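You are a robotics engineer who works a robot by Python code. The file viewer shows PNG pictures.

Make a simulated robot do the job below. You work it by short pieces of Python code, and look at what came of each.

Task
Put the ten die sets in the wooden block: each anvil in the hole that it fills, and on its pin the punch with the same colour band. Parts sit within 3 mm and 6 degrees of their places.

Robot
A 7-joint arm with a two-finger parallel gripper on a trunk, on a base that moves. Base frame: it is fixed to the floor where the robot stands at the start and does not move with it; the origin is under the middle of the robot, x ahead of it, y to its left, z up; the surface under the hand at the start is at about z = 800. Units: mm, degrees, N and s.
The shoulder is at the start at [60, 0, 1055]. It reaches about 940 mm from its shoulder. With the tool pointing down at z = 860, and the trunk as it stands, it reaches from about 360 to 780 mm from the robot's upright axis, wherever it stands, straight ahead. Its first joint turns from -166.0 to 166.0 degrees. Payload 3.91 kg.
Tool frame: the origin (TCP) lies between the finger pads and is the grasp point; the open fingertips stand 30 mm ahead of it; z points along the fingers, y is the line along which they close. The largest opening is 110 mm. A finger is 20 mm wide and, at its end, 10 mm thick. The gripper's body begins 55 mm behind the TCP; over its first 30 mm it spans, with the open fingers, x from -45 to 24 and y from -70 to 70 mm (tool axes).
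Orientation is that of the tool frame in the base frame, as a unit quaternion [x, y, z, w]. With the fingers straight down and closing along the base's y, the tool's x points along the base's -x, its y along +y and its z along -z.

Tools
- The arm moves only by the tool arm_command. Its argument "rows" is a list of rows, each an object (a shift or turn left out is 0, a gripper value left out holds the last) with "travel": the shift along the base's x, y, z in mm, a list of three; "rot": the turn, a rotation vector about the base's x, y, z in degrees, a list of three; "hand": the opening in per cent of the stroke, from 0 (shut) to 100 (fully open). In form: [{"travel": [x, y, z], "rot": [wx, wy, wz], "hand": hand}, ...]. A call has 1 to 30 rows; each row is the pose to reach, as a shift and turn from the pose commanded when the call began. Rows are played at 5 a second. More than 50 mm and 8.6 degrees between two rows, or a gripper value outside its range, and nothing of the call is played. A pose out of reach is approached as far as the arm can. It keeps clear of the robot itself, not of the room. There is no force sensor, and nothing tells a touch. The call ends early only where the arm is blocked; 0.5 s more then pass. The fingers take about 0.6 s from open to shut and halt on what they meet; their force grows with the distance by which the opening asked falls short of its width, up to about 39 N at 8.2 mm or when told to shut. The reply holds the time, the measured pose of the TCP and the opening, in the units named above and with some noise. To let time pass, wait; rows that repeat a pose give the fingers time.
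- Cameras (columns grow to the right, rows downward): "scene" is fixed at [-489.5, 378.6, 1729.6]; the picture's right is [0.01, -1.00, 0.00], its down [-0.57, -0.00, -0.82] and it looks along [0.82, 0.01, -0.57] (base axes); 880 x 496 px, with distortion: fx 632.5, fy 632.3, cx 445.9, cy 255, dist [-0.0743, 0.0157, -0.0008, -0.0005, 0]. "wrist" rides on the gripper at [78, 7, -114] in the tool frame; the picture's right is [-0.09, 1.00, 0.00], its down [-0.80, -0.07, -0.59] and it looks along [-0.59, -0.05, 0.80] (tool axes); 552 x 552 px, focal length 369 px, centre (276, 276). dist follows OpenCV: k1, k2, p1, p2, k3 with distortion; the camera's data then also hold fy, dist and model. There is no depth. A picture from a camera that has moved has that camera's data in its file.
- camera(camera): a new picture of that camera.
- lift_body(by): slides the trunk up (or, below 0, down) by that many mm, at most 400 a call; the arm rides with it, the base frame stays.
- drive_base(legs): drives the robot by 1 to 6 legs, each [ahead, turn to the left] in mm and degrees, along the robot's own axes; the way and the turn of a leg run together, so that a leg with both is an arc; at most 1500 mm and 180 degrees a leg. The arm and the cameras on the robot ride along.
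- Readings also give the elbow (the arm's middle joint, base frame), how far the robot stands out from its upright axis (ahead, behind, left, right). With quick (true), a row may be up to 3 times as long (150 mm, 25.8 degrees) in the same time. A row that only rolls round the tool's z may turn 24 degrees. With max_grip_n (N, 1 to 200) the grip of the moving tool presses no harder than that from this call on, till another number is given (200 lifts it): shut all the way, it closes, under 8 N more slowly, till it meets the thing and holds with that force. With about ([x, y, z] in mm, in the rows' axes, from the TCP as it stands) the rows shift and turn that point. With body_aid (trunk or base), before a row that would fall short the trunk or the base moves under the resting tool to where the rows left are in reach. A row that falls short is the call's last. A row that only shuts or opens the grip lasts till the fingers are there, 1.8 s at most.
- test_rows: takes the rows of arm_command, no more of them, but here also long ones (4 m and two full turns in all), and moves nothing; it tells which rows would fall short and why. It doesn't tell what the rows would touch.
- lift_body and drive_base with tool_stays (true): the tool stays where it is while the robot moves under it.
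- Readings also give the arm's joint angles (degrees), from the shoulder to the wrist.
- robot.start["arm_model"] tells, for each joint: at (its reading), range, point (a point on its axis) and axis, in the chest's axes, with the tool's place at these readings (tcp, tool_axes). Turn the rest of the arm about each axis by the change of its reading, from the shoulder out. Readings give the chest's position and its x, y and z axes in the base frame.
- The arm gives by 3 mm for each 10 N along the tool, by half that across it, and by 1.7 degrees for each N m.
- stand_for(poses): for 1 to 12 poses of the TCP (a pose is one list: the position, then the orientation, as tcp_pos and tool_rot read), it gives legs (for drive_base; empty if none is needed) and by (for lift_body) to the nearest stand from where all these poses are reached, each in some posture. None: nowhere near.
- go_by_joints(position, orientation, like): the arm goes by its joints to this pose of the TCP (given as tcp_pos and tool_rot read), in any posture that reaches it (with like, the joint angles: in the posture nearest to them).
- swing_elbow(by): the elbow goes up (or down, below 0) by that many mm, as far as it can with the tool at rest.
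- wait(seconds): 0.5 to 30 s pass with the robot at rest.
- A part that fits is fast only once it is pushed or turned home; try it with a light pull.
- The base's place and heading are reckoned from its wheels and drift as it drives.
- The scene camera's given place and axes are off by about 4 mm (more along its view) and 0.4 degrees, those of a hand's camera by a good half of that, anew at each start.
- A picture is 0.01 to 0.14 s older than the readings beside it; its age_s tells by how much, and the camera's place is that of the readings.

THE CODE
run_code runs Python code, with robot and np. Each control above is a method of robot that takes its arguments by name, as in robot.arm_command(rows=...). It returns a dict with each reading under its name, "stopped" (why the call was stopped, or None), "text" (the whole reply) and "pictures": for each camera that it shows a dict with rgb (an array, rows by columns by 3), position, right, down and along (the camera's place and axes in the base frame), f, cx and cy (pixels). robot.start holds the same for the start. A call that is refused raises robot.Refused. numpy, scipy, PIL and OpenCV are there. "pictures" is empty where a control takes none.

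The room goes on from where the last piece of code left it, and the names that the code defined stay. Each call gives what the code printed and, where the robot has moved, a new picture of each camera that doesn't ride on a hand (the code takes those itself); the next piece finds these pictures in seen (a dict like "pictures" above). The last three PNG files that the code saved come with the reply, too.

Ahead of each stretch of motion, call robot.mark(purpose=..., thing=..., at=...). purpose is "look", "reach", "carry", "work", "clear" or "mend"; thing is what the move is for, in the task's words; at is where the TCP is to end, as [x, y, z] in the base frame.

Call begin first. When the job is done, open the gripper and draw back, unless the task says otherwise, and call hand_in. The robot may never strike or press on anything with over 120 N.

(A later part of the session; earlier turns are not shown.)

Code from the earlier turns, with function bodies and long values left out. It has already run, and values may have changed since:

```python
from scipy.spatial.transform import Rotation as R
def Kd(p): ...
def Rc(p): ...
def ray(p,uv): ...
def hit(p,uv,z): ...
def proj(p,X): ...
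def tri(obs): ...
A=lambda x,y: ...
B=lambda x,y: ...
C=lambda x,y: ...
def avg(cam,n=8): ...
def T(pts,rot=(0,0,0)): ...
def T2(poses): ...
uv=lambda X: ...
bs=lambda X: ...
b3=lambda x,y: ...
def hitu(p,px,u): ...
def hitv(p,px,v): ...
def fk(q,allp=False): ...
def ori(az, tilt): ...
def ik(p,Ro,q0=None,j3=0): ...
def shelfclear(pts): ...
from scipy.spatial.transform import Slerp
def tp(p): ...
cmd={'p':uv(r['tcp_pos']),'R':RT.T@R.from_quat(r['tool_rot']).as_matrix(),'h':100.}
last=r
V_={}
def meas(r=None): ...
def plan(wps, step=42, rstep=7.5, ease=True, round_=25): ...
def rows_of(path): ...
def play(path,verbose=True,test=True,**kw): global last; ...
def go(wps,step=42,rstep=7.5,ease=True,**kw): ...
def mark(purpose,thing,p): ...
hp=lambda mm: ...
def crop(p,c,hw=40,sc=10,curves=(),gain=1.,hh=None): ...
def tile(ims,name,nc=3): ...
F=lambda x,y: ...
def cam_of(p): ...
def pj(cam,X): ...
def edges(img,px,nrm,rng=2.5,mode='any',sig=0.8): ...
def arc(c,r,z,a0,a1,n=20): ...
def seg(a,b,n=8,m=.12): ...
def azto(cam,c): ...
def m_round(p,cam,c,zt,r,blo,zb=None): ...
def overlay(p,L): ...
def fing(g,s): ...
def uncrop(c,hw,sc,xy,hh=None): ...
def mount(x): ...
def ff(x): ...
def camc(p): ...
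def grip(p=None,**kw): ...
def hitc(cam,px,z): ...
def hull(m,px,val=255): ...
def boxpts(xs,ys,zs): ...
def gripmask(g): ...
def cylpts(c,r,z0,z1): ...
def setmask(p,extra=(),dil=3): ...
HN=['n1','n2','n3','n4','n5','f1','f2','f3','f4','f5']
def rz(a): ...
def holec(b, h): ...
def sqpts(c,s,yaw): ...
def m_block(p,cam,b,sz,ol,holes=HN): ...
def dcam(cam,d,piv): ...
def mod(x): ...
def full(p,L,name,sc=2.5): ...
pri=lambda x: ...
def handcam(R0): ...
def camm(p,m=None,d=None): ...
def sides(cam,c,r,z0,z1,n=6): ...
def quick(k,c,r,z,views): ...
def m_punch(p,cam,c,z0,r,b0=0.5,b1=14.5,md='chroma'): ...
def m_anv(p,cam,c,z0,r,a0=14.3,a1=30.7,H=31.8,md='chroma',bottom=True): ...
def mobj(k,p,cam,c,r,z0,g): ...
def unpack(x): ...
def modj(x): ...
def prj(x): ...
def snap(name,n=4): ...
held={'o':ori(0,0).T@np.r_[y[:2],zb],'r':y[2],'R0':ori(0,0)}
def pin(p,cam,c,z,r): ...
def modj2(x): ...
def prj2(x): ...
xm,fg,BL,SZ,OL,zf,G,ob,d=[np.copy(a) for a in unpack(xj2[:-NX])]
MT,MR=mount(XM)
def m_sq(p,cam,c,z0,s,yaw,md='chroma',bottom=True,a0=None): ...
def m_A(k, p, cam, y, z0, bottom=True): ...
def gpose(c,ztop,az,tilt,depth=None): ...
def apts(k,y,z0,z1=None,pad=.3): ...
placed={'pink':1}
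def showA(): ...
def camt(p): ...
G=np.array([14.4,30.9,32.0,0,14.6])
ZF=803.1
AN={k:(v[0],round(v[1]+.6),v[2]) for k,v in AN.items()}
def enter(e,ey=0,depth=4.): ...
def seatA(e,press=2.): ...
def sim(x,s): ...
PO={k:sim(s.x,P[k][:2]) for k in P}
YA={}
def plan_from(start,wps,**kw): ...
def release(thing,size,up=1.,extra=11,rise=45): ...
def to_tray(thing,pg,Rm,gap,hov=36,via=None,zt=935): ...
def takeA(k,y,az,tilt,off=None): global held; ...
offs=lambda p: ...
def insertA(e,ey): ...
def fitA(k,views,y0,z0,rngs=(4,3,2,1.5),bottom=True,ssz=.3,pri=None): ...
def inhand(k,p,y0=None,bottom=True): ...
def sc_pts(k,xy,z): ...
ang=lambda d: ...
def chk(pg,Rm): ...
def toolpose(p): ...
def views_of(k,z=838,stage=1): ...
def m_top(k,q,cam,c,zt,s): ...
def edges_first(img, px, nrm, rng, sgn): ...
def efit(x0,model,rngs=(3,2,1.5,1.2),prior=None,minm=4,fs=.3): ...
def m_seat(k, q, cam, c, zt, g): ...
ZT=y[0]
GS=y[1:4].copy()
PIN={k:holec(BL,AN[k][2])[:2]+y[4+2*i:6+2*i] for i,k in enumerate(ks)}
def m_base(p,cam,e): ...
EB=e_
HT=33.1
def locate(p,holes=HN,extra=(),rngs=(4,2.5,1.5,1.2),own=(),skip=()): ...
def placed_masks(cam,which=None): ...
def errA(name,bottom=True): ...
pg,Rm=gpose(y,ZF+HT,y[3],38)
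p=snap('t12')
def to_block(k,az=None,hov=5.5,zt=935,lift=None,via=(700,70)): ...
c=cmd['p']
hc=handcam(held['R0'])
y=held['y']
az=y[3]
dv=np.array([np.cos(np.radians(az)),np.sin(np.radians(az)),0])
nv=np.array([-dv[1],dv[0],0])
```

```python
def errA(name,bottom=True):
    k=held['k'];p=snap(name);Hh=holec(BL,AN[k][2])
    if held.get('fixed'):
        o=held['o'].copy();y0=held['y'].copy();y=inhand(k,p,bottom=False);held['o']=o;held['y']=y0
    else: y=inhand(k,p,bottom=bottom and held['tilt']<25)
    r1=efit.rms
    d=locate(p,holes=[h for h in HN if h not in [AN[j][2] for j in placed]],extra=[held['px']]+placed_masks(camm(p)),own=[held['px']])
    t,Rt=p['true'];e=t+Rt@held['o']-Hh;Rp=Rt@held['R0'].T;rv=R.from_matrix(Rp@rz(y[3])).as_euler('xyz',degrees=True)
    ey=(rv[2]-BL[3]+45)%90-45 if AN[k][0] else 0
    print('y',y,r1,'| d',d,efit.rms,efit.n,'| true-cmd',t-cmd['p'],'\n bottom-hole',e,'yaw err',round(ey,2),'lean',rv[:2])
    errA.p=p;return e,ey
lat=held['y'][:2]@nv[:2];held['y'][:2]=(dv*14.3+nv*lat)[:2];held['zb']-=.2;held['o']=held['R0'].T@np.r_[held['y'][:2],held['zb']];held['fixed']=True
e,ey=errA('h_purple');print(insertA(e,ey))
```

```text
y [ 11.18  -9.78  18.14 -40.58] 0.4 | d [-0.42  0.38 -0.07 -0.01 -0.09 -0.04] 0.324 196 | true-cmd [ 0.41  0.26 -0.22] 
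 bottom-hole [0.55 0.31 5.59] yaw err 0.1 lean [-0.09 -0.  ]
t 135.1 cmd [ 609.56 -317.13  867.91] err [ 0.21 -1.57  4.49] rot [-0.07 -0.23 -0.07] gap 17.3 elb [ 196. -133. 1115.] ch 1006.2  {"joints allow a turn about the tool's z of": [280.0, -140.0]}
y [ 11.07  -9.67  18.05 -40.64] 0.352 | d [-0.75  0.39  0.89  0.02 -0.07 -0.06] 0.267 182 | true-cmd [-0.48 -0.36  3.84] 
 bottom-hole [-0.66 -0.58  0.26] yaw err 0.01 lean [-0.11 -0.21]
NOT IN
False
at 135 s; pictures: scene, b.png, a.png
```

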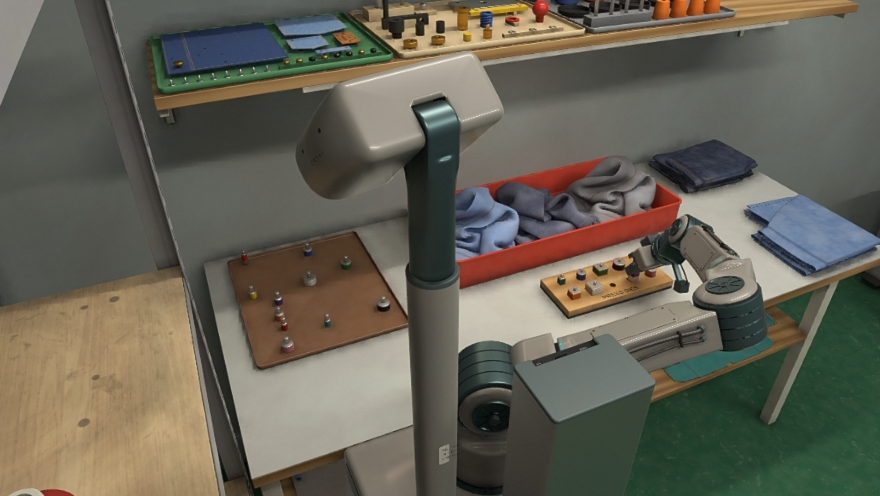

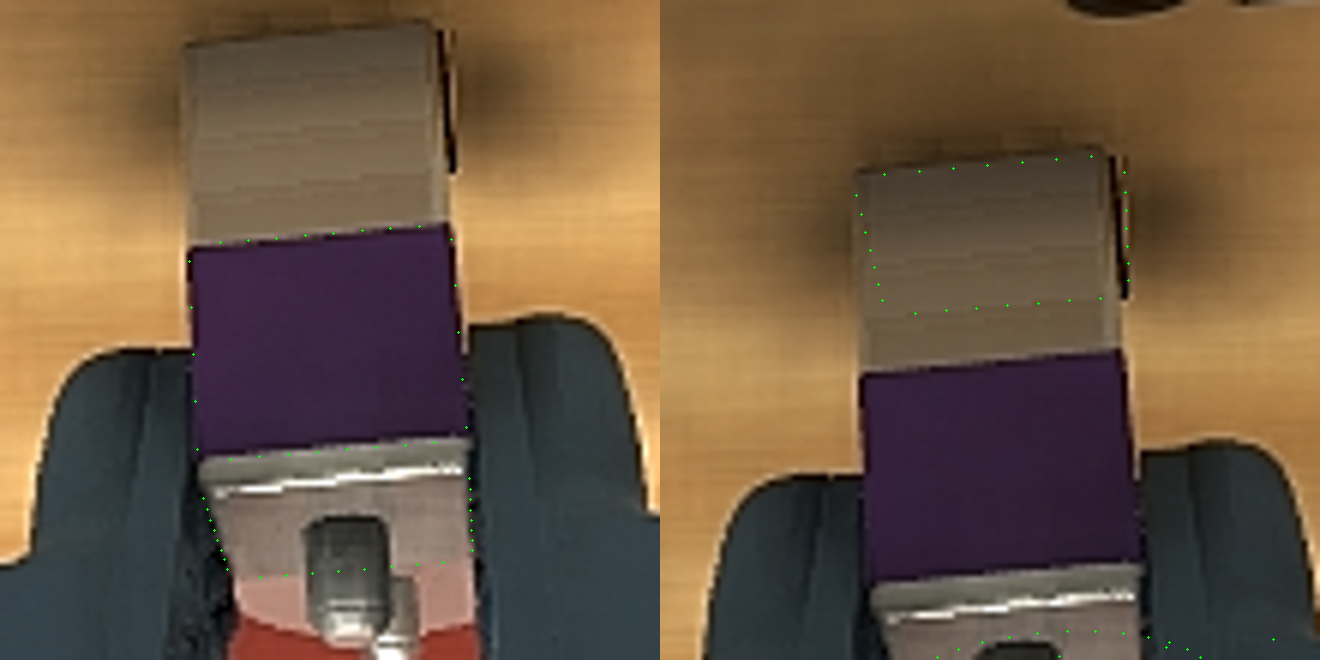

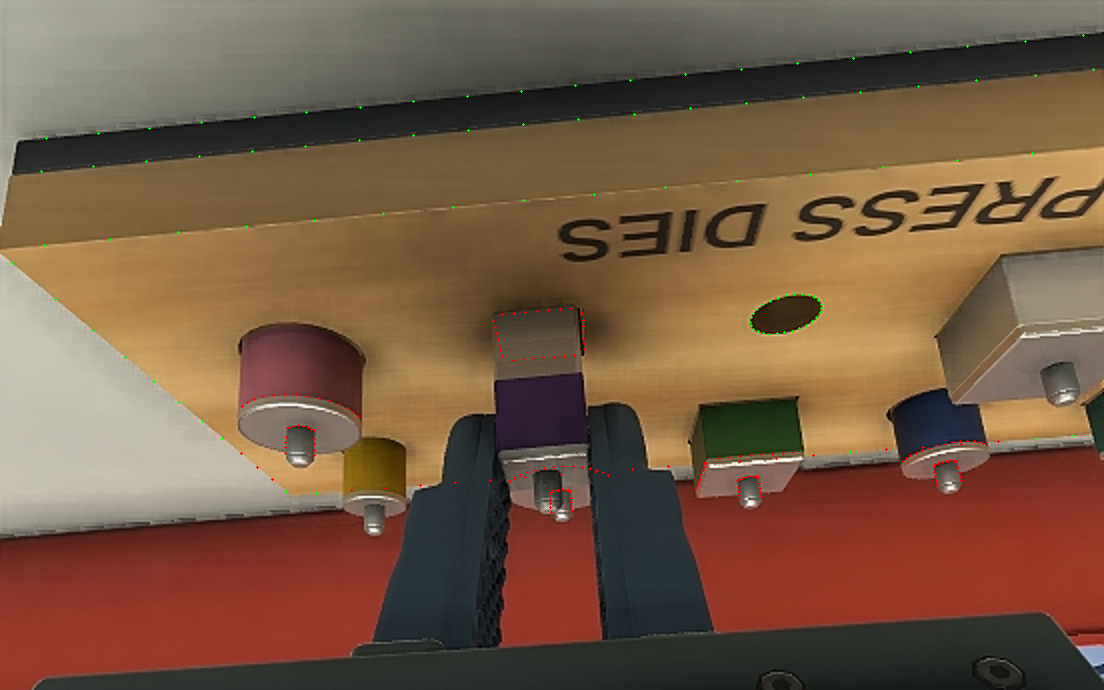

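```python
mark('mend','purple anvil',cmd['p']+[0.8,.2,-10])
held['o']=held['o']+held['R0'].T@(dv*-.6)
c=cmd['p'].copy();play([(c+[.2,0,4.5],cmd['R'],0),(c+[.8,.2,5.5],cmd['R'],0)])
e,ey=errA('h2_purple');showA()
```

```text
t 135.8 cmd [ 610.36 -316.93  873.41] err [ 0.56  0.35 -1.61] rot [-0.07  0.14 -0.22] gap 17.3 elb [ 194. -135. 1116.] ch 1006.4  {"joints allow a turn about the tool's z of": [280.0, -140.0]}
y [ 11.13  -9.71  18.1  -40.76] 0.358 | d [-0.74  0.29 -0.53 -0.03 -0.01  0.1 ] 0.334 183 | true-cmd [-0.78  0.05 -1.36] 
 bottom-hole [-1.    0.05  0.49] yaw err -0.13 lean [-0.08  0.07]
at 136 s; pictures: scene, b.png, a.png
```

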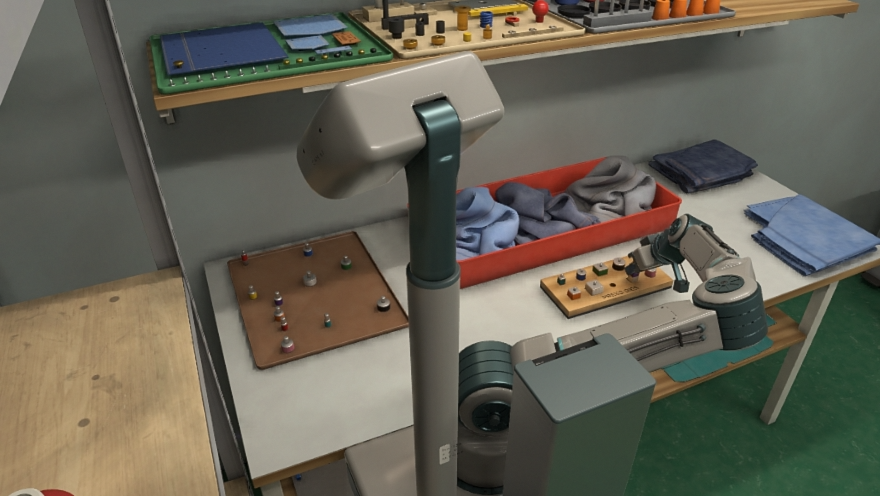

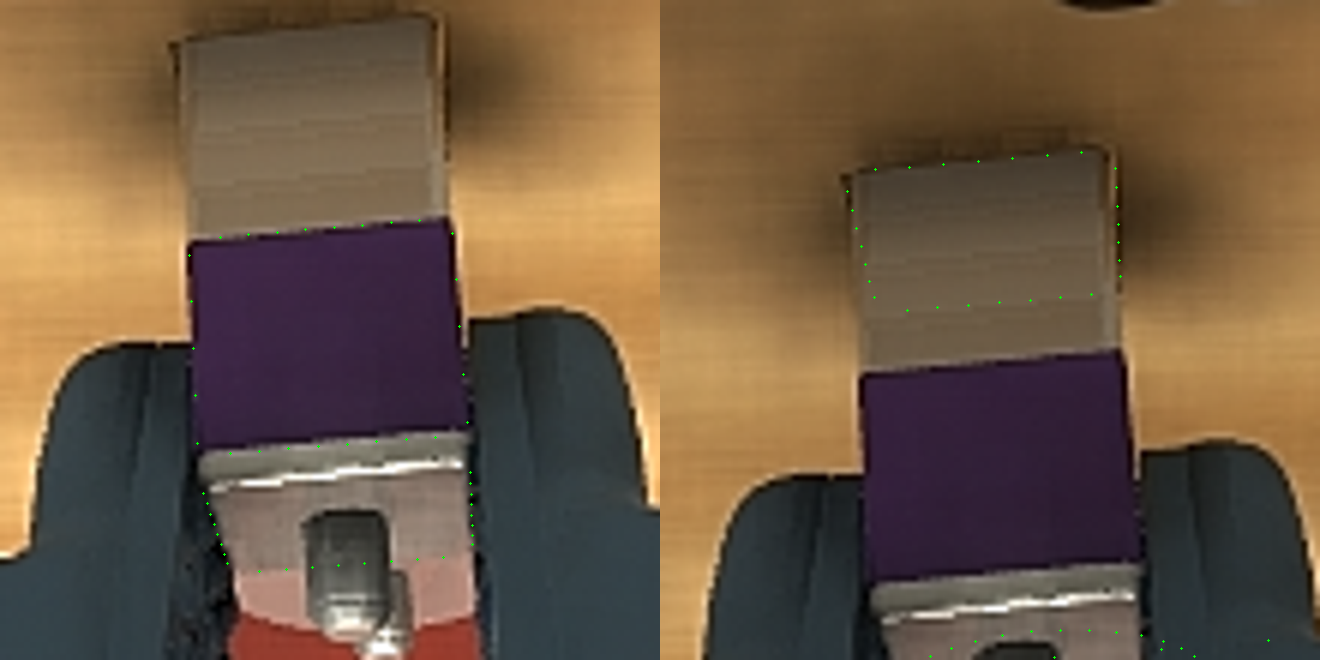

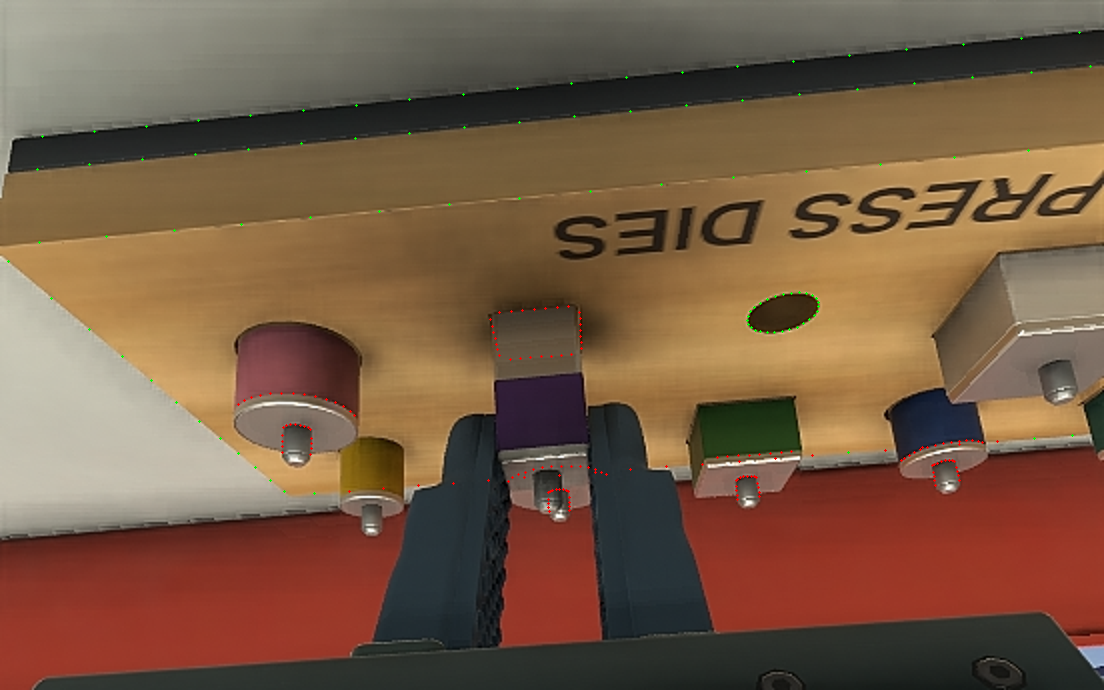

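```python
c=cmd['p'].copy();play([(c+[1.15,0,.2],cmd['R'],0),(c+[1.15,0,-1.5],cmd['R'],0),(c+[1.15,0,-5],cmd['R'],0)])
e,ey=errA('i_purple',bottom=False)
if e[2]<-2.3:
    seatA(e);e,ey=errA('s_purple',bottom=False)
showA()
```

```text
t 136.8 cmd [ 611.51 -316.93  868.41] err [ 2.38 -0.83  1.19] rot [ 0.17 -0.13 -0.02] gap 17.3 elb [ 201. -135. 1114.] ch 1006.5  {"joints allow a turn about the tool's z of": [280.0, -140.0]}
y [ 11.1   -9.65  18.07 -40.82] 0.466 | d [-0.84 -0.03 -0.98  0.01 -0.05 -0.06] 0.315 184 | true-cmd [ 0.23 -0.39 -1.1 ] 
 bottom-hole [ 1.31 -0.33 -4.22] yaw err -0.16 lean [-0.01 -0.11]
t 137.6 cmd [ 610.73 -316.74  855.82] err [ 3.18 -1.25 -0.02] rot [-0.02 -0.2  -0.2 ] gap 17.3 elb [ 197. -137. 1107.] ch 1006.6  {"joints allow a turn about the tool's z of": [280.0, -140.0]}
y [ 11.03  -9.59  18.11 -40.69] 0.334 | d [-1.01  0.62 -0.47  0.01  0.03  0.01] 0.335 192 | true-cmd [ 1.01  0.13 -0.14] 
 bottom-hole [  1.38   0.28 -15.82] yaw err -0.06 lean [-0.13 -0.19]
at 138 s; pictures: scene, b.png, a.png
```

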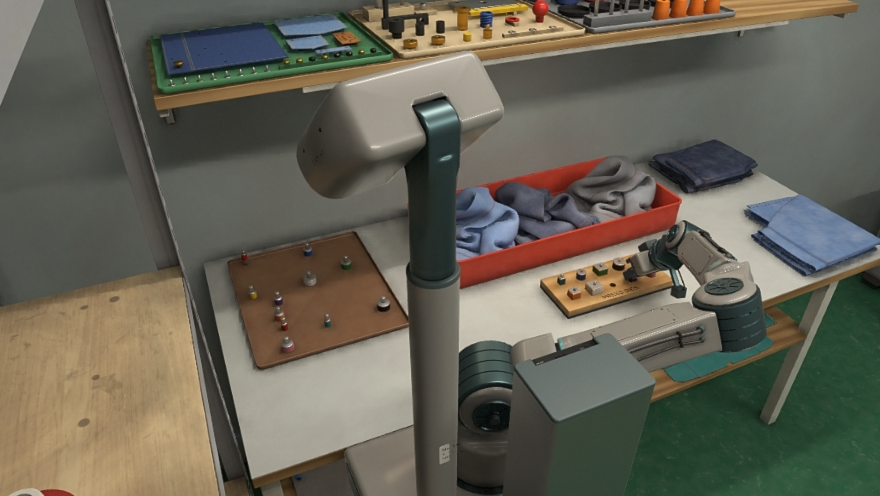

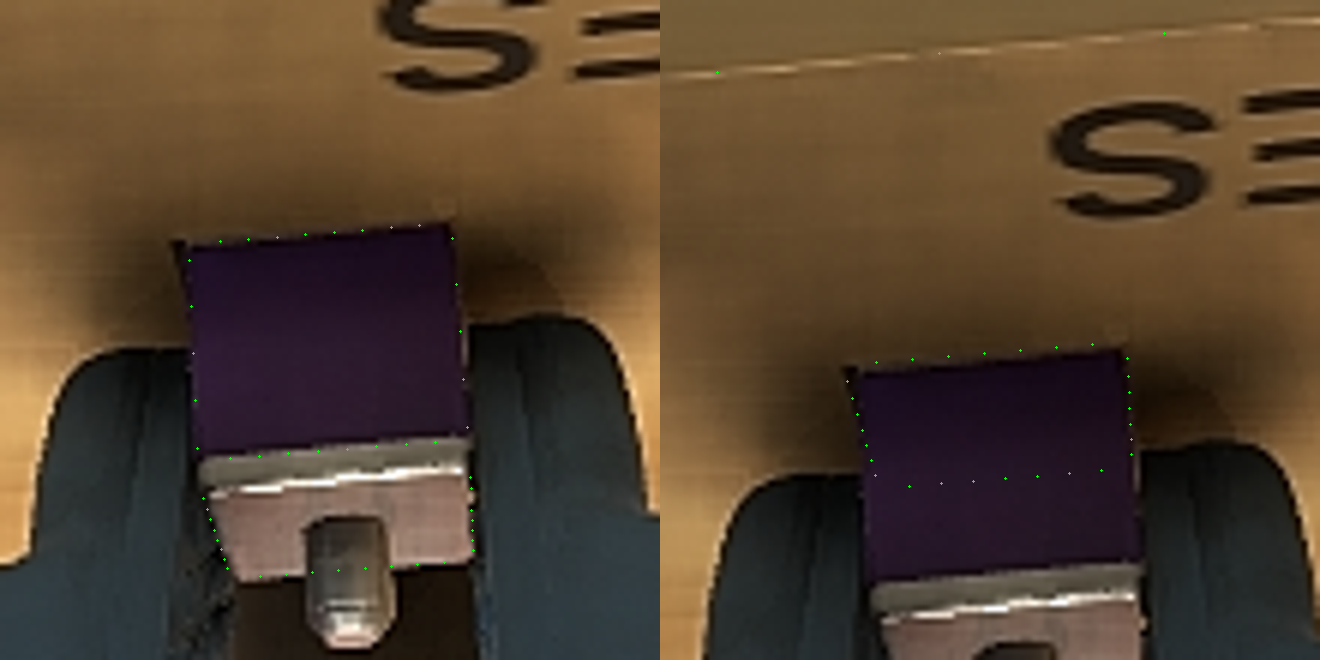

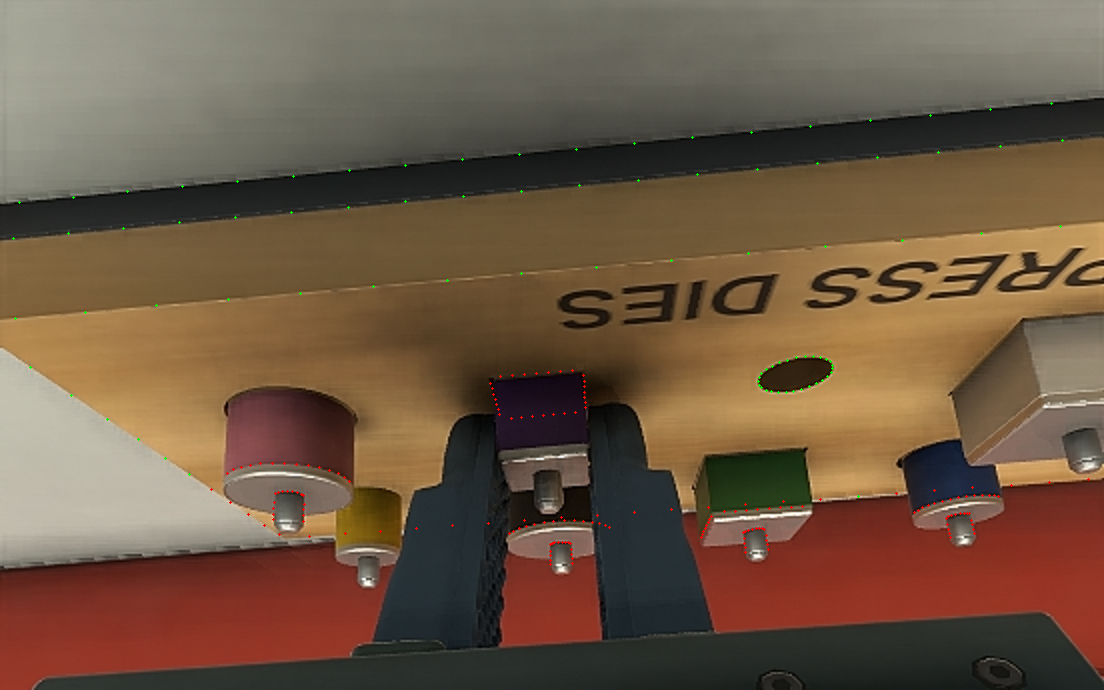

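```python
release('purple anvil',18,up=.8,extra=12);placed['purple']=1
p=V_['t10'];y=fitA('red',[(p,camm(p))],YA['red'],ZF);YA['red']=y
pg,Rm=gpose(y,ZF+HT,20,29);print(chk(pg,Rm))
mark('reach','red anvil',pg)
go([([660,-200,935],ori(2,30),None),([720,70,942],ori(8,16),hp(30)),([830,250,940],ori(14,16),hp(30))])
assert last['elbow'][2]>1000;print(last['joint angles'])
go([(pg+[-40,-25,66],Rm,hp(30)),(pg+[-8,-3,34],Rm,hp(30))]);p=snap('t13');setmask(p,dil=2)
y=fitA('red',[(p,camm(p))],y,ZF,bottom=False);YA['red']=y;print(y,efit.rms,offs(p),last['joint angles']);full(p,fitA.L,'a.png');
```

```text
('err 0.0', array([-20.,  73.,  -0.,  31.,  -1.,  47.,   2.]), 'shelf', 231)
t 142.8 cmd [830. 250. 940.] err [ 1.37  0.89 -1.8 ] rot [-0.03  0.34 -0.2 ] gap 30.0 elb [ 504.   77. 1286.] ch 1005.1  {"joints allow a turn about the tool's z of": [230.0, -210.0]}
[43.6, 39.4, 60.3, 105.0, -47.4, 45.3, 25.9]
t 145.4 cmd [1045.46  518.38  887.79] err [ 0.03 -0.77  0.41] rot [ 0.05  0.08 -0.12] gap 30.0 elb [ 650.  301. 1090.] ch 1004.6  {"joints allow a turn about the tool's z of": [160.0, -190.0]}
[1062.33  525.18   14.21    0.  ] 0.396 [ 0.19 -0.11 -0.08] [-6.0, 73.4, 50.0, 36.8, -57.2, 54.2, 19.5]
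at 145 s; pictures: scene, a.png
```

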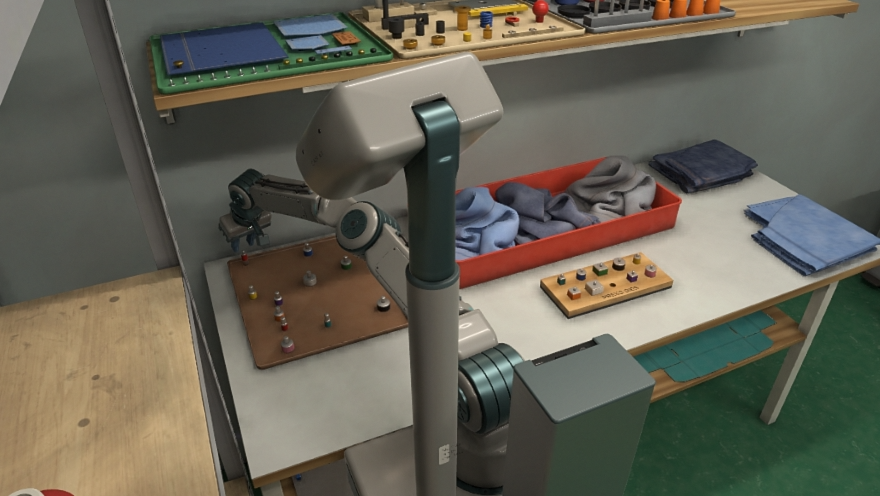

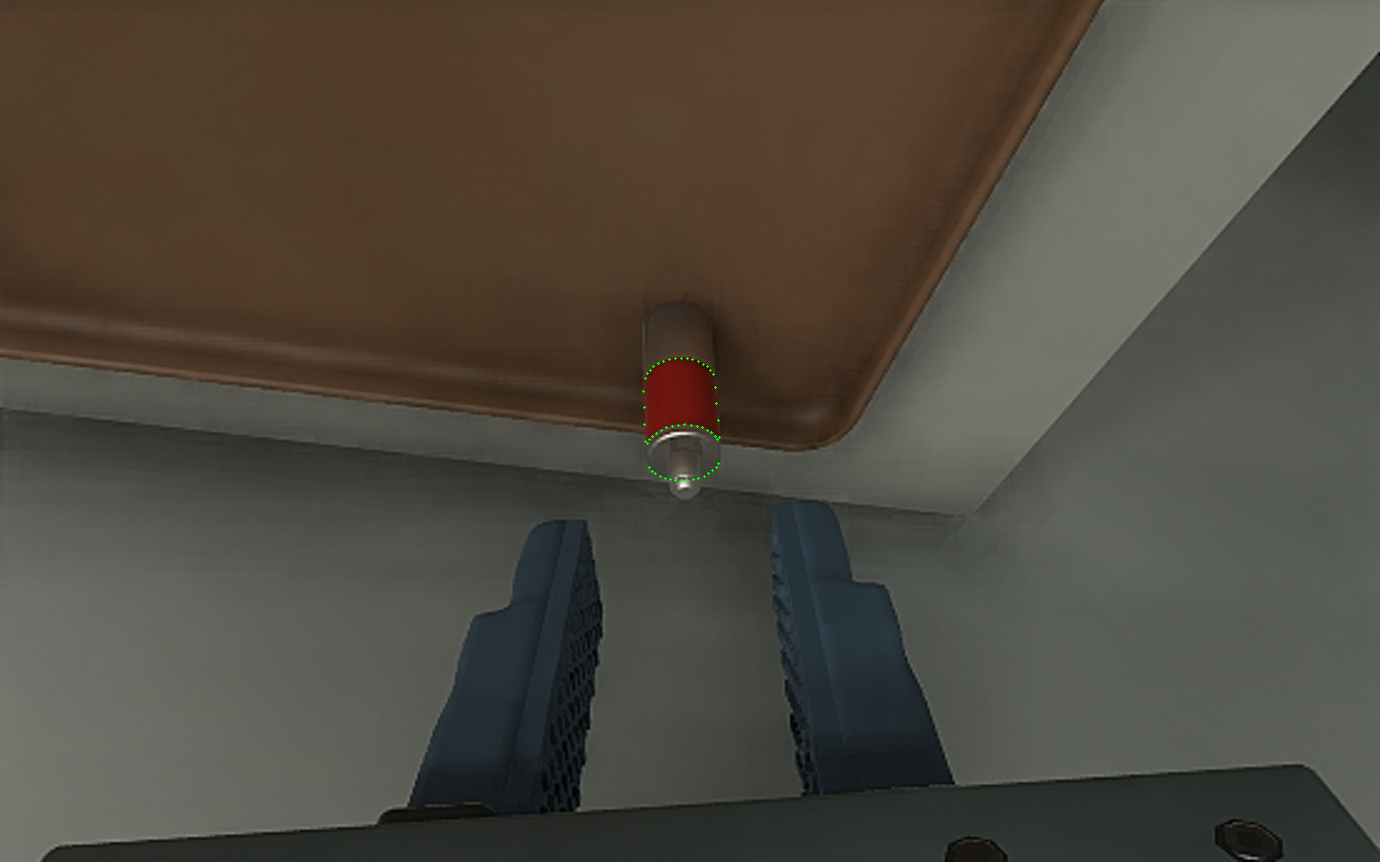

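```python
def takeA(k,y,az,tilt,off=None):
    global held
    pg,Rm=gpose(y,ZF+HT,az,tilt)
    if off is not None: pg=pg-off
    path=plan([(pg,Rm)],step=22);path.append((pg,Rm,0.));play(path);p=snap('g_'+k)
    t,Rt=p['tool'];held={'k':k,'R0':Rt,'zb':ZF+.4-t[2],'az':az,'tilt':tilt}
    y0=np.r_[y[:2]-t[:2],y[2],az if AN[k][0] else 0];n=np.array([-np.sin(np.radians(az)),np.cos(np.radians(az))]);y0[:2]-=n*(y0[:2]@n)
    print('in hand',inhand(k,p,y0,bottom=tilt<25),'expected',y0,held['zb'],efit.rms,efit.n)
takeA('red',y,20,29,offs(p)*.5);c=cmd['p']
to_block('red',az=0,hov=5,via=(735,70),lift=[(c+[-2,-1,28],None),(c+[-25,-15,68],None)]);e,ey=errA('h_red');showA();print(last['joint angles'])
```

```text
t 146.8 cmd [1053.11  521.91  853.83] err [ 0.34 -0.04 -0.73] rot [ 0.13 -0.06  0.04] gap 12.5 elb [ 654.  315. 1062.] ch 1004.6  {"joints allow a turn about the tool's z of": [160.0, -190.0]}
in hand [ 9.38  3.33 14.11  0.  ] expected [ 9.29  3.38 14.21  0.  ] -50.128157316322586 0.221 34
t 152.4 cmd [ 613.57 -262.57  877.1 ] err [ 0.54  0.43 -0.4 ] rot [ 0.03 -0.13  0.22] gap 12.5 elb [ 210. -119. 1164.] ch 1005.0  {"joints allow a turn about the tool's z of": [280.0, -150.0]}
y [ 9.19  3.35 13.9   0.  ] 0.157 | d [-0.48  0.79 -0.34  0.01 -0.02 -0.06] 0.258 196 | true-cmd [-0.11  1.22 -0.83] 
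 bottom-hole [-0.3   1.41  4.16] yaw err 0 lean [-0.06  0.02]
[110.9, 63.3, 70.9, 98.4, -50.6, 42.6, -27.9]
at 152 s; pictures: scene, b.png, a.png
```

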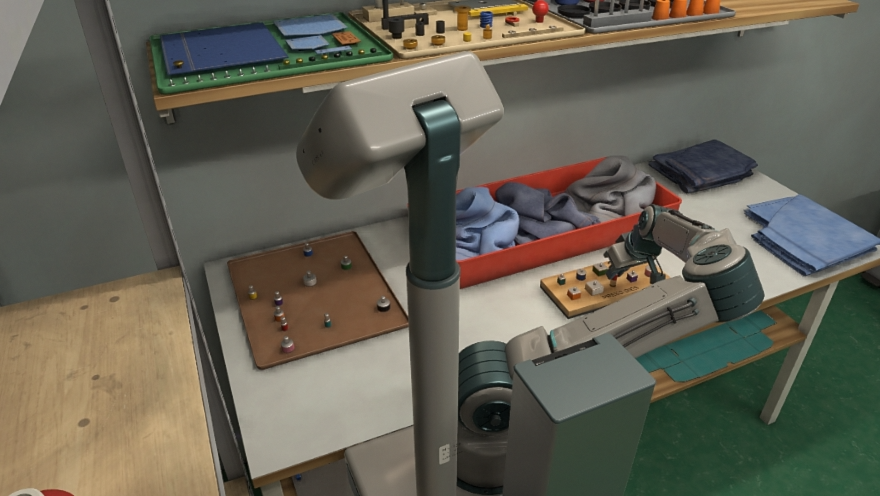

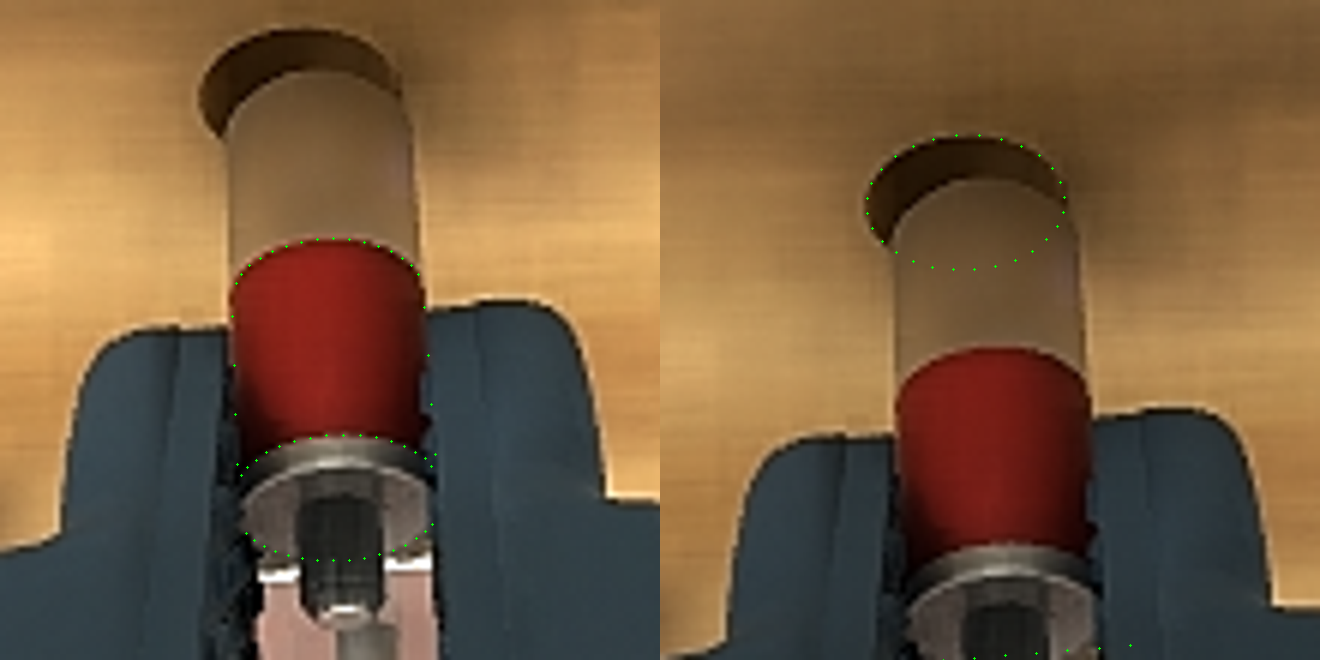

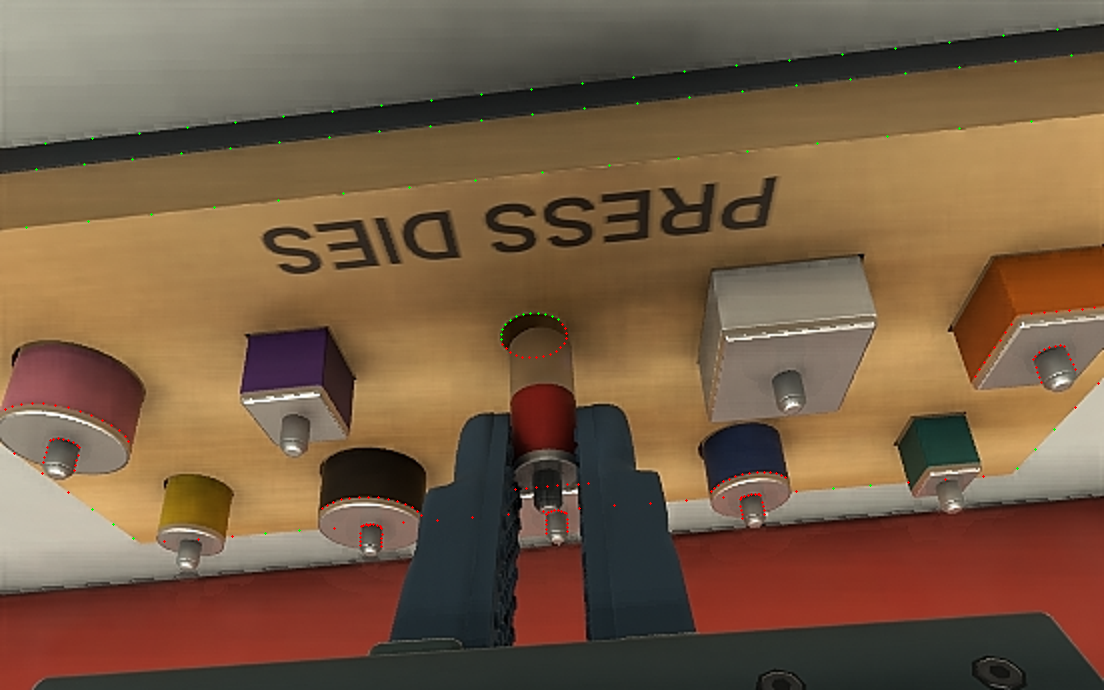

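```python
e2=e.copy();e2[0]-=.25;e2[1]+=.15;print(insertA(e2,ey))
```

```text
t 153.4 cmd [ 613.97 -263.68  868.77] err [ 1.53 -0.03 -0.27] rot [ 0.06 -0.14  0.12] gap 12.5 elb [ 211. -123. 1160.] ch 1003.9  {"joints allow a turn about the tool's z of": [280.0, -150.0]}
y [ 9.46  3.47 14.24  0.  ] 0.231 | d [-0.41  0.23 -0.66 -0.08 -0.03 -0.05] 0.265 180 | true-cmd [ 0.38  0.68 -0.83] 
 bottom-hole [ 0.95 -0.14 -4.15] yaw err 0 lean [ 0.05 -0.03]
t 154.1 cmd [ 613.39 -263.6   856.12] err [ 2.53 -0.63  0.78] rot [ 0.01 -0.12  0.33] gap 12.5 elb [ 215. -124. 1152.] ch 1004.0  {"joints allow a turn about the tool's z of": [280.0, -150.0]}
y [ 9.25  3.32 13.97  0.  ] 0.306 | d [-0.55  1.01 -0.08  0.04 -0.07 -0.04] 0.327 169 | true-cmd [0.81 0.72 0.44] 
 bottom-hole [  0.7   -0.2  -15.51] yaw err 0 lean [-0.01 -0.22]
True
at 154 s; pictures: scene, b.png, a.png
```

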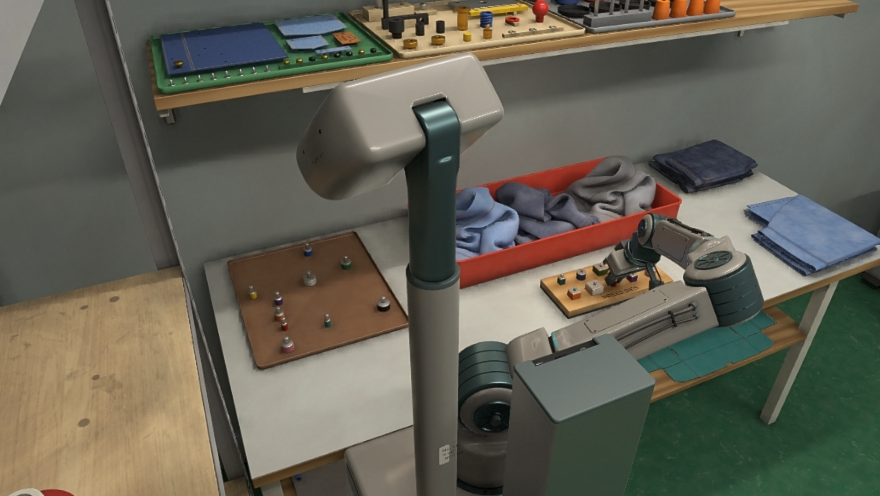

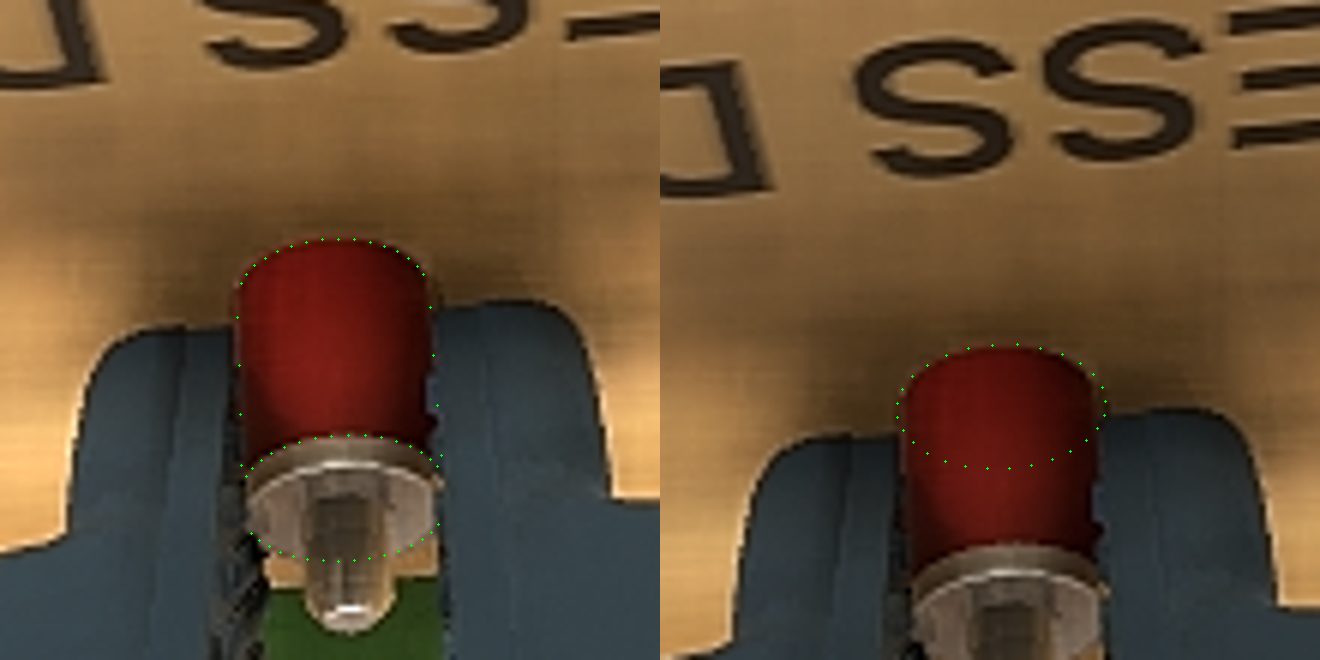

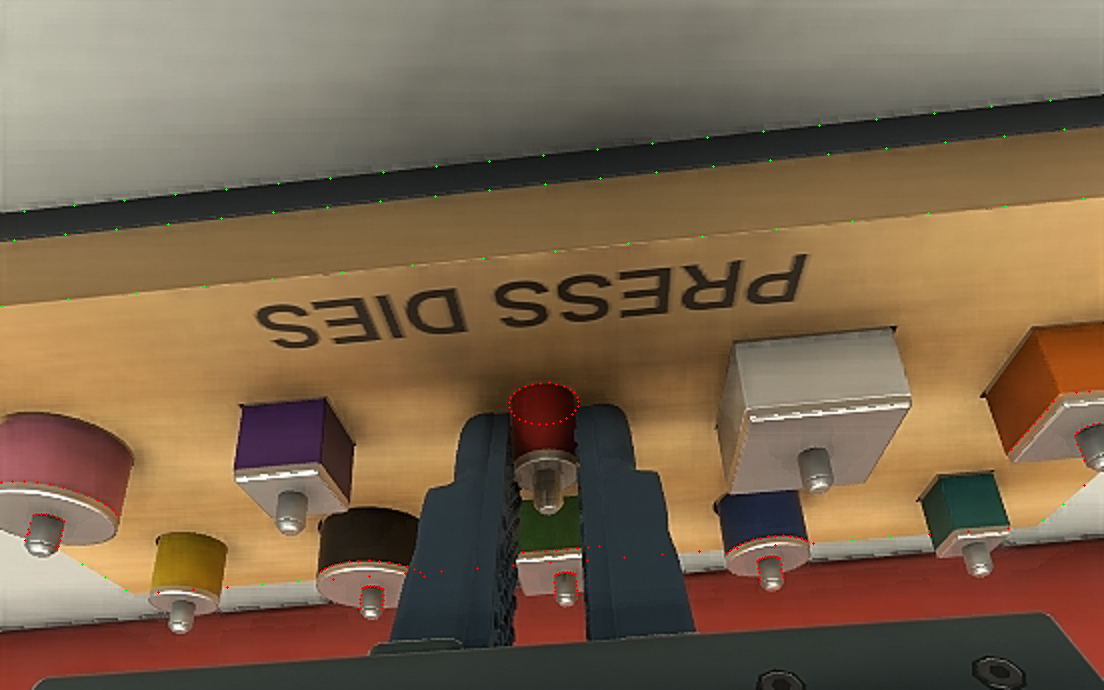

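```python
release('red anvil',14,up=1,extra=12);placed['red']=1
mark('reach','black punch',[768,254,836])
go([([645,-235,950],ori(0,4),hp(44))]);p=snap('r_all');full(p,[],'a.png');print(last['joint angles'])
ims=[]
for k,v in(('Pblue','t11'),('Pyellow','t9'),('Pwhite','t7'),('Pgreen','t7'),('Pblue','t10'),('Ppurple','t5')):
    q=V_[v];ims.append(crop(q,pj(camm(q),[*PO[k],818]),46,5,(),1.6))
tile(ims,'b.png')
```

```text
t 157.2 cmd [ 645. -235.  950.] err [ 0.09 -0.81 -0.9 ] rot [ 0.21 -0.03  0.05] gap 43.9 elb [ 318.  -93. 1224.] ch 1005.1  {"joints allow a turn about the tool's z of": [260.0, -160.0]}
[93.4, 52.6, 66.3, 85.4, -47.4, 70.5, -20.5]
at 157 s; pictures: scene, a.png, b.png
```

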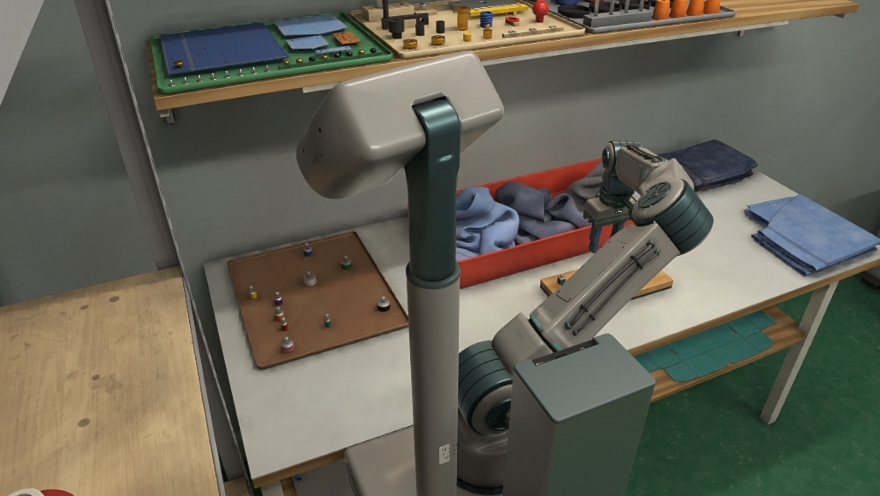

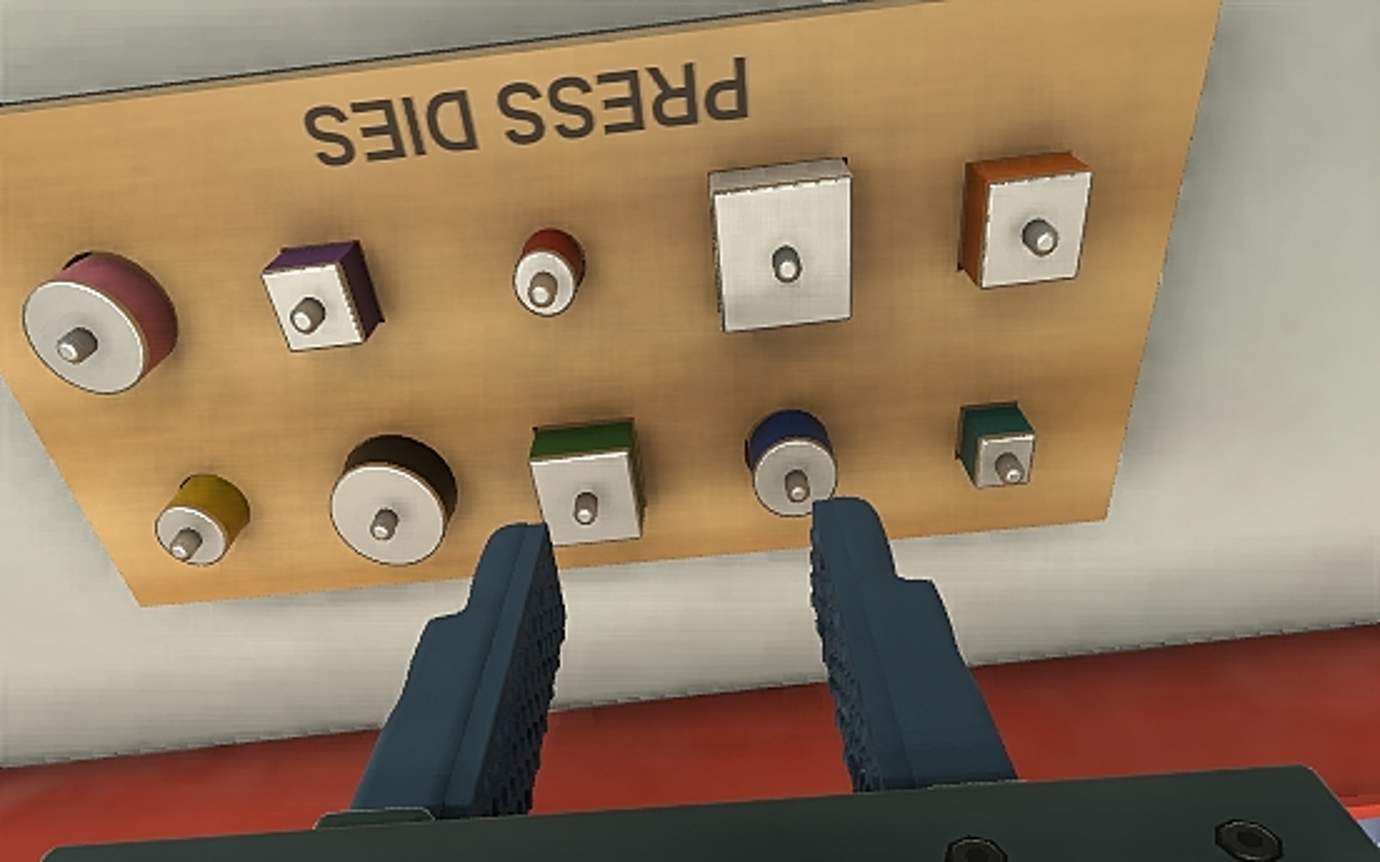

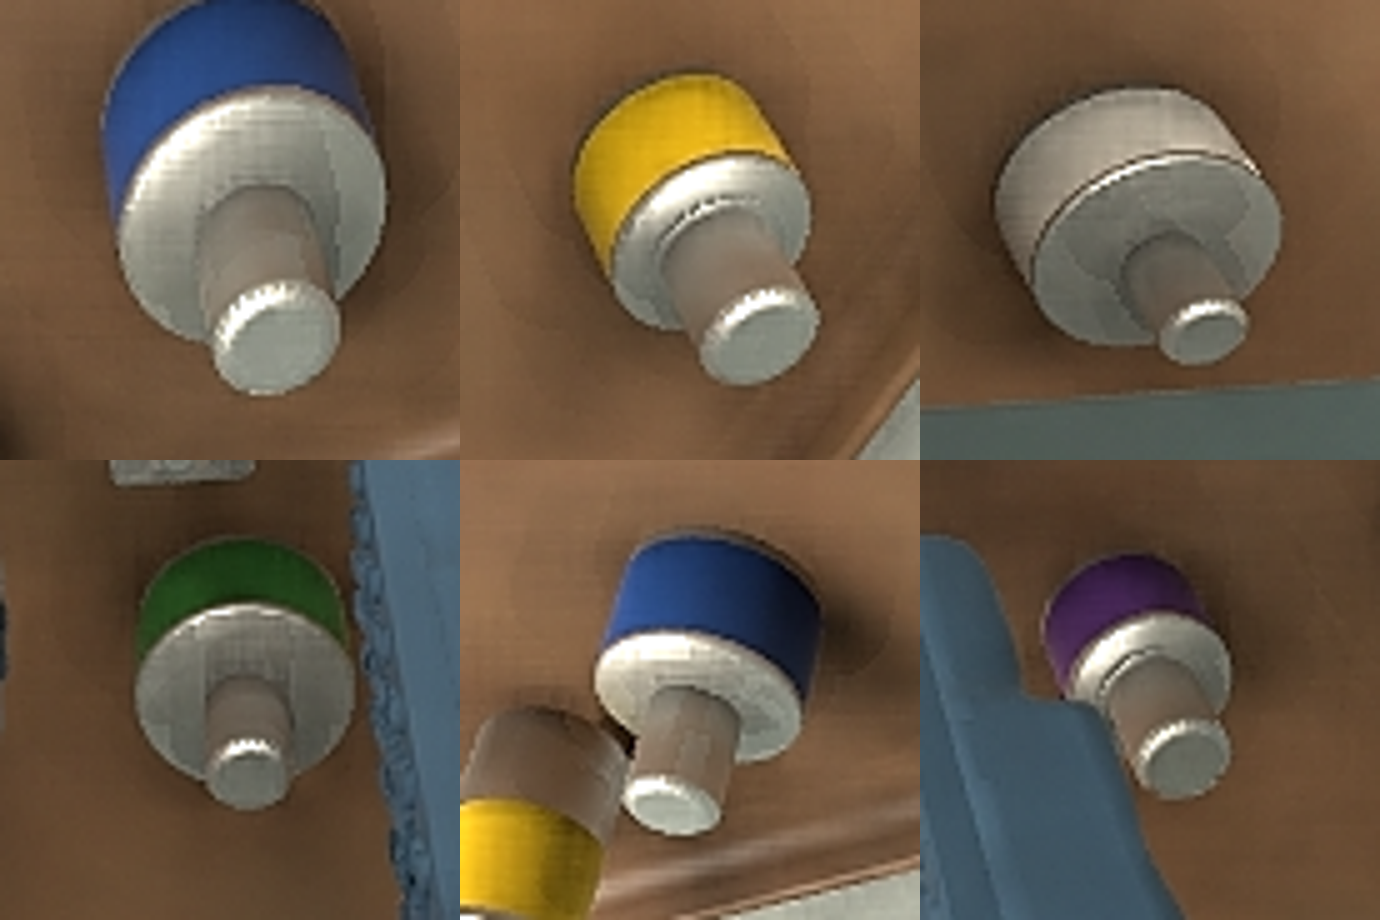

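```python
p=V_['r_all'];d=locate(p,holes=[],extra=placed_masks(camm(p)));print(d,efit.rms,efit.n)
def views_of(k):
    out=[];Hh=holec(BL,AN[k][2]);names=list(V_)
    for n,p in V_.items():
        if 'true' not in p or names.index(n)<=names.index('s_'+k) or n[0] not in 'hr': continue
        cam=camt(p);X=cylpts(Hh,5,Hh[2]+17,Hh[2]+25)
        if ((X-cam[0])@cam[1][:,2]).min()<30: continue
        px=pj(cam,X);m=gripmask(p['gap'])
        if n[0]=='h': hull(m,pj((MT,MR),boxpts((-16,16),(-16,16),(10,60))))
        if (px<2).any() or (px>549).any() or m[px[:,1].astype(int),px[:,0].astype(int)].any(): continue
        q=dict(p);q['mask']=m;out.append((n,q,cam))
    return out
ims=[]
for k in AN:
    vs=views_of(k);Hh=holec(BL,AN[k][2]);m_sq.fix={}
    mo=lambda y:sum([m_seat(k,q,cam,y[:2],ZT,GS) for n,q,cam in vs],[])
    y=efit(PIN.get(k,Hh[:2]),mo,prior=lambda y:(y[:2]-Hh[:2])*.3,rngs=(2.5,2,1.5));r1=efit.rms
    y1=efit(y,lambda y:m_seat(k,vs[-1][1],vs[-1][2],y[:2],ZT,GS),prior=lambda y:(y[:2]-Hh[:2])*.3,rngs=(2,1.5))
    print(k,len(vs),y-Hh[:2],r1,'last view',y1-Hh[:2]);PIN[k]=(y+y1)/2
    n,q,cam=vs[-1];ims.append(crop(q,pj(cam,[y[0],y[1],835]),36,4,overlay(q,mo(y)),1.1))
tile(ims,'a.png',5)
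PV={'black':['t1','t2','t4'],'pink':['t0'],'teal':['t1','t2','t5'],'red':['t1','t5','t6'],'orange':['t1','t5','t6'],'purple':['t0','t5'],'yellow':['t5','t8','t9'],'white':['t7','t8','t9'],'green':['t7'],'blue':['t8','t9','t10','t11']}
GP=np.array([1.2,16.,35.,5.])
def m_P(k,p,cam,c,z0,r,g=None,top=True):
    g=GP if g is None else g;a=azto(cam,c);D=np.hypot(*(cam[0][:2]-np.array(c[:2])));L=[]
    if m_P.fix.setdefault((id(p),k),D/(cam[0][2]-z0))>.22:
        L=[(p,cam,*arc(c,r,z0+g[0],a-65,a+65,16),'above'),(p,cam,*arc(c,r,z0+g[1],a-65,a+65,16),'below'),(p,cam,*sides(cam,c,r,z0+3,z0+14,4),'any')]
    if top: L.append((p,cam,*arc(c,g[3],z0+g[2],a+100,a+260,14),'any'))
    return L
Z0=802.4;YP={}
for k,vs in PV.items():
    m_P.fix={};YP[k]=efit([*PO['P'+k],AN[k][1]/2],lambda y:sum([m_P(k,V_[v],camm(V_[v]),y[:2],Z0,y[2],top=False) for v in vs],[]),rngs=(6,4,3,2),prior=lambda y:np.r_[(y[2]-AN[k][1]/2)*1,(y[:2]-PO['P'+k])*.02]);print(k,YP[k],efit.rms)
pairs=[(k,v) for k,vs in PV.items() for v in vs if v not in('t0','t1')];m_P.fix={}
mo=lambda x:sum([m_P(k,V_[v],camm(V_[v]),x[5+2*i:7+2*i],Z0,AN[k][1]/2+x[4],x[:4]) for i,(k,v) in enumerate(pairs)],[])
x0=np.r_[GP,0,np.ravel([YP[k][:2] for k,v in pairs])]
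x=efit(x0,mo,rngs=(4,3,2,1.5),prior=lambda x:np.r_[(x[5:]-x0[5:])*.1,(x[0]-1.2)*30]);print(x[:5],efit.rms)
L=mo(x);tile([crop(V_[v],pj(camm(V_[v]),[*YP[k][:2],818]),46,3,overlay(V_[v],L),1.5) for k,v in pairs],'b.png',5)
```

```text
[ 0.39  0.66  0.31  0.06 -0.17  0.04] 0.665 192
pink 7 [ 0.87 -0.26] 0.668 last view [ 0.84 -0.33]
black 6 [-0.37  0.61] 0.342 last view [-0.46  0.62]
blue 4 [-0.19  0.72] 0.389 last view [-0.21  0.75]
yellow 2 [-0.03  0.45] 0.727 last view [0.02 0.34]
red 1 [-0.53 -0.39] 0.699 last view [-0.52 -0.39]
white 4 [-0.65 -0.61] 0.501 last view [-0.52 -0.46]
green 6 [ 0.3  -0.01] 0.325 last view [ 0.34 -0.05]
orange 3 [-0.61 -0.09] 0.551 last view [-0.46  0.07]
purple 2 [-0.49  0.43] 0.445 last view [-0.45  0.37]
teal 2 [0.17 0.39] 0.492 last view [0.14 0.45]
black [768.3  254.16  14.54] 0.493
pink [714.26 483.26  12.87] 0.398
teal [756.08 386.01   6.3 ] 0.939
red [780.45 477.06   6.47] 0.897
orange [819.8  481.14  10.68] 0.861
purple [873.89 473.37   8.67] 0.754
yellow [920.32 526.9    8.95] 0.947
white [925.03 389.75  14.92] 1.036
green [955.09 292.76  13.06] 0.321
blue [1045.78  368.73   10.64] 1.021
[ 1.2  15.7  32.11  4.51  0.05] 0.544
at 157 s; pictures: a.png, b.png
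```

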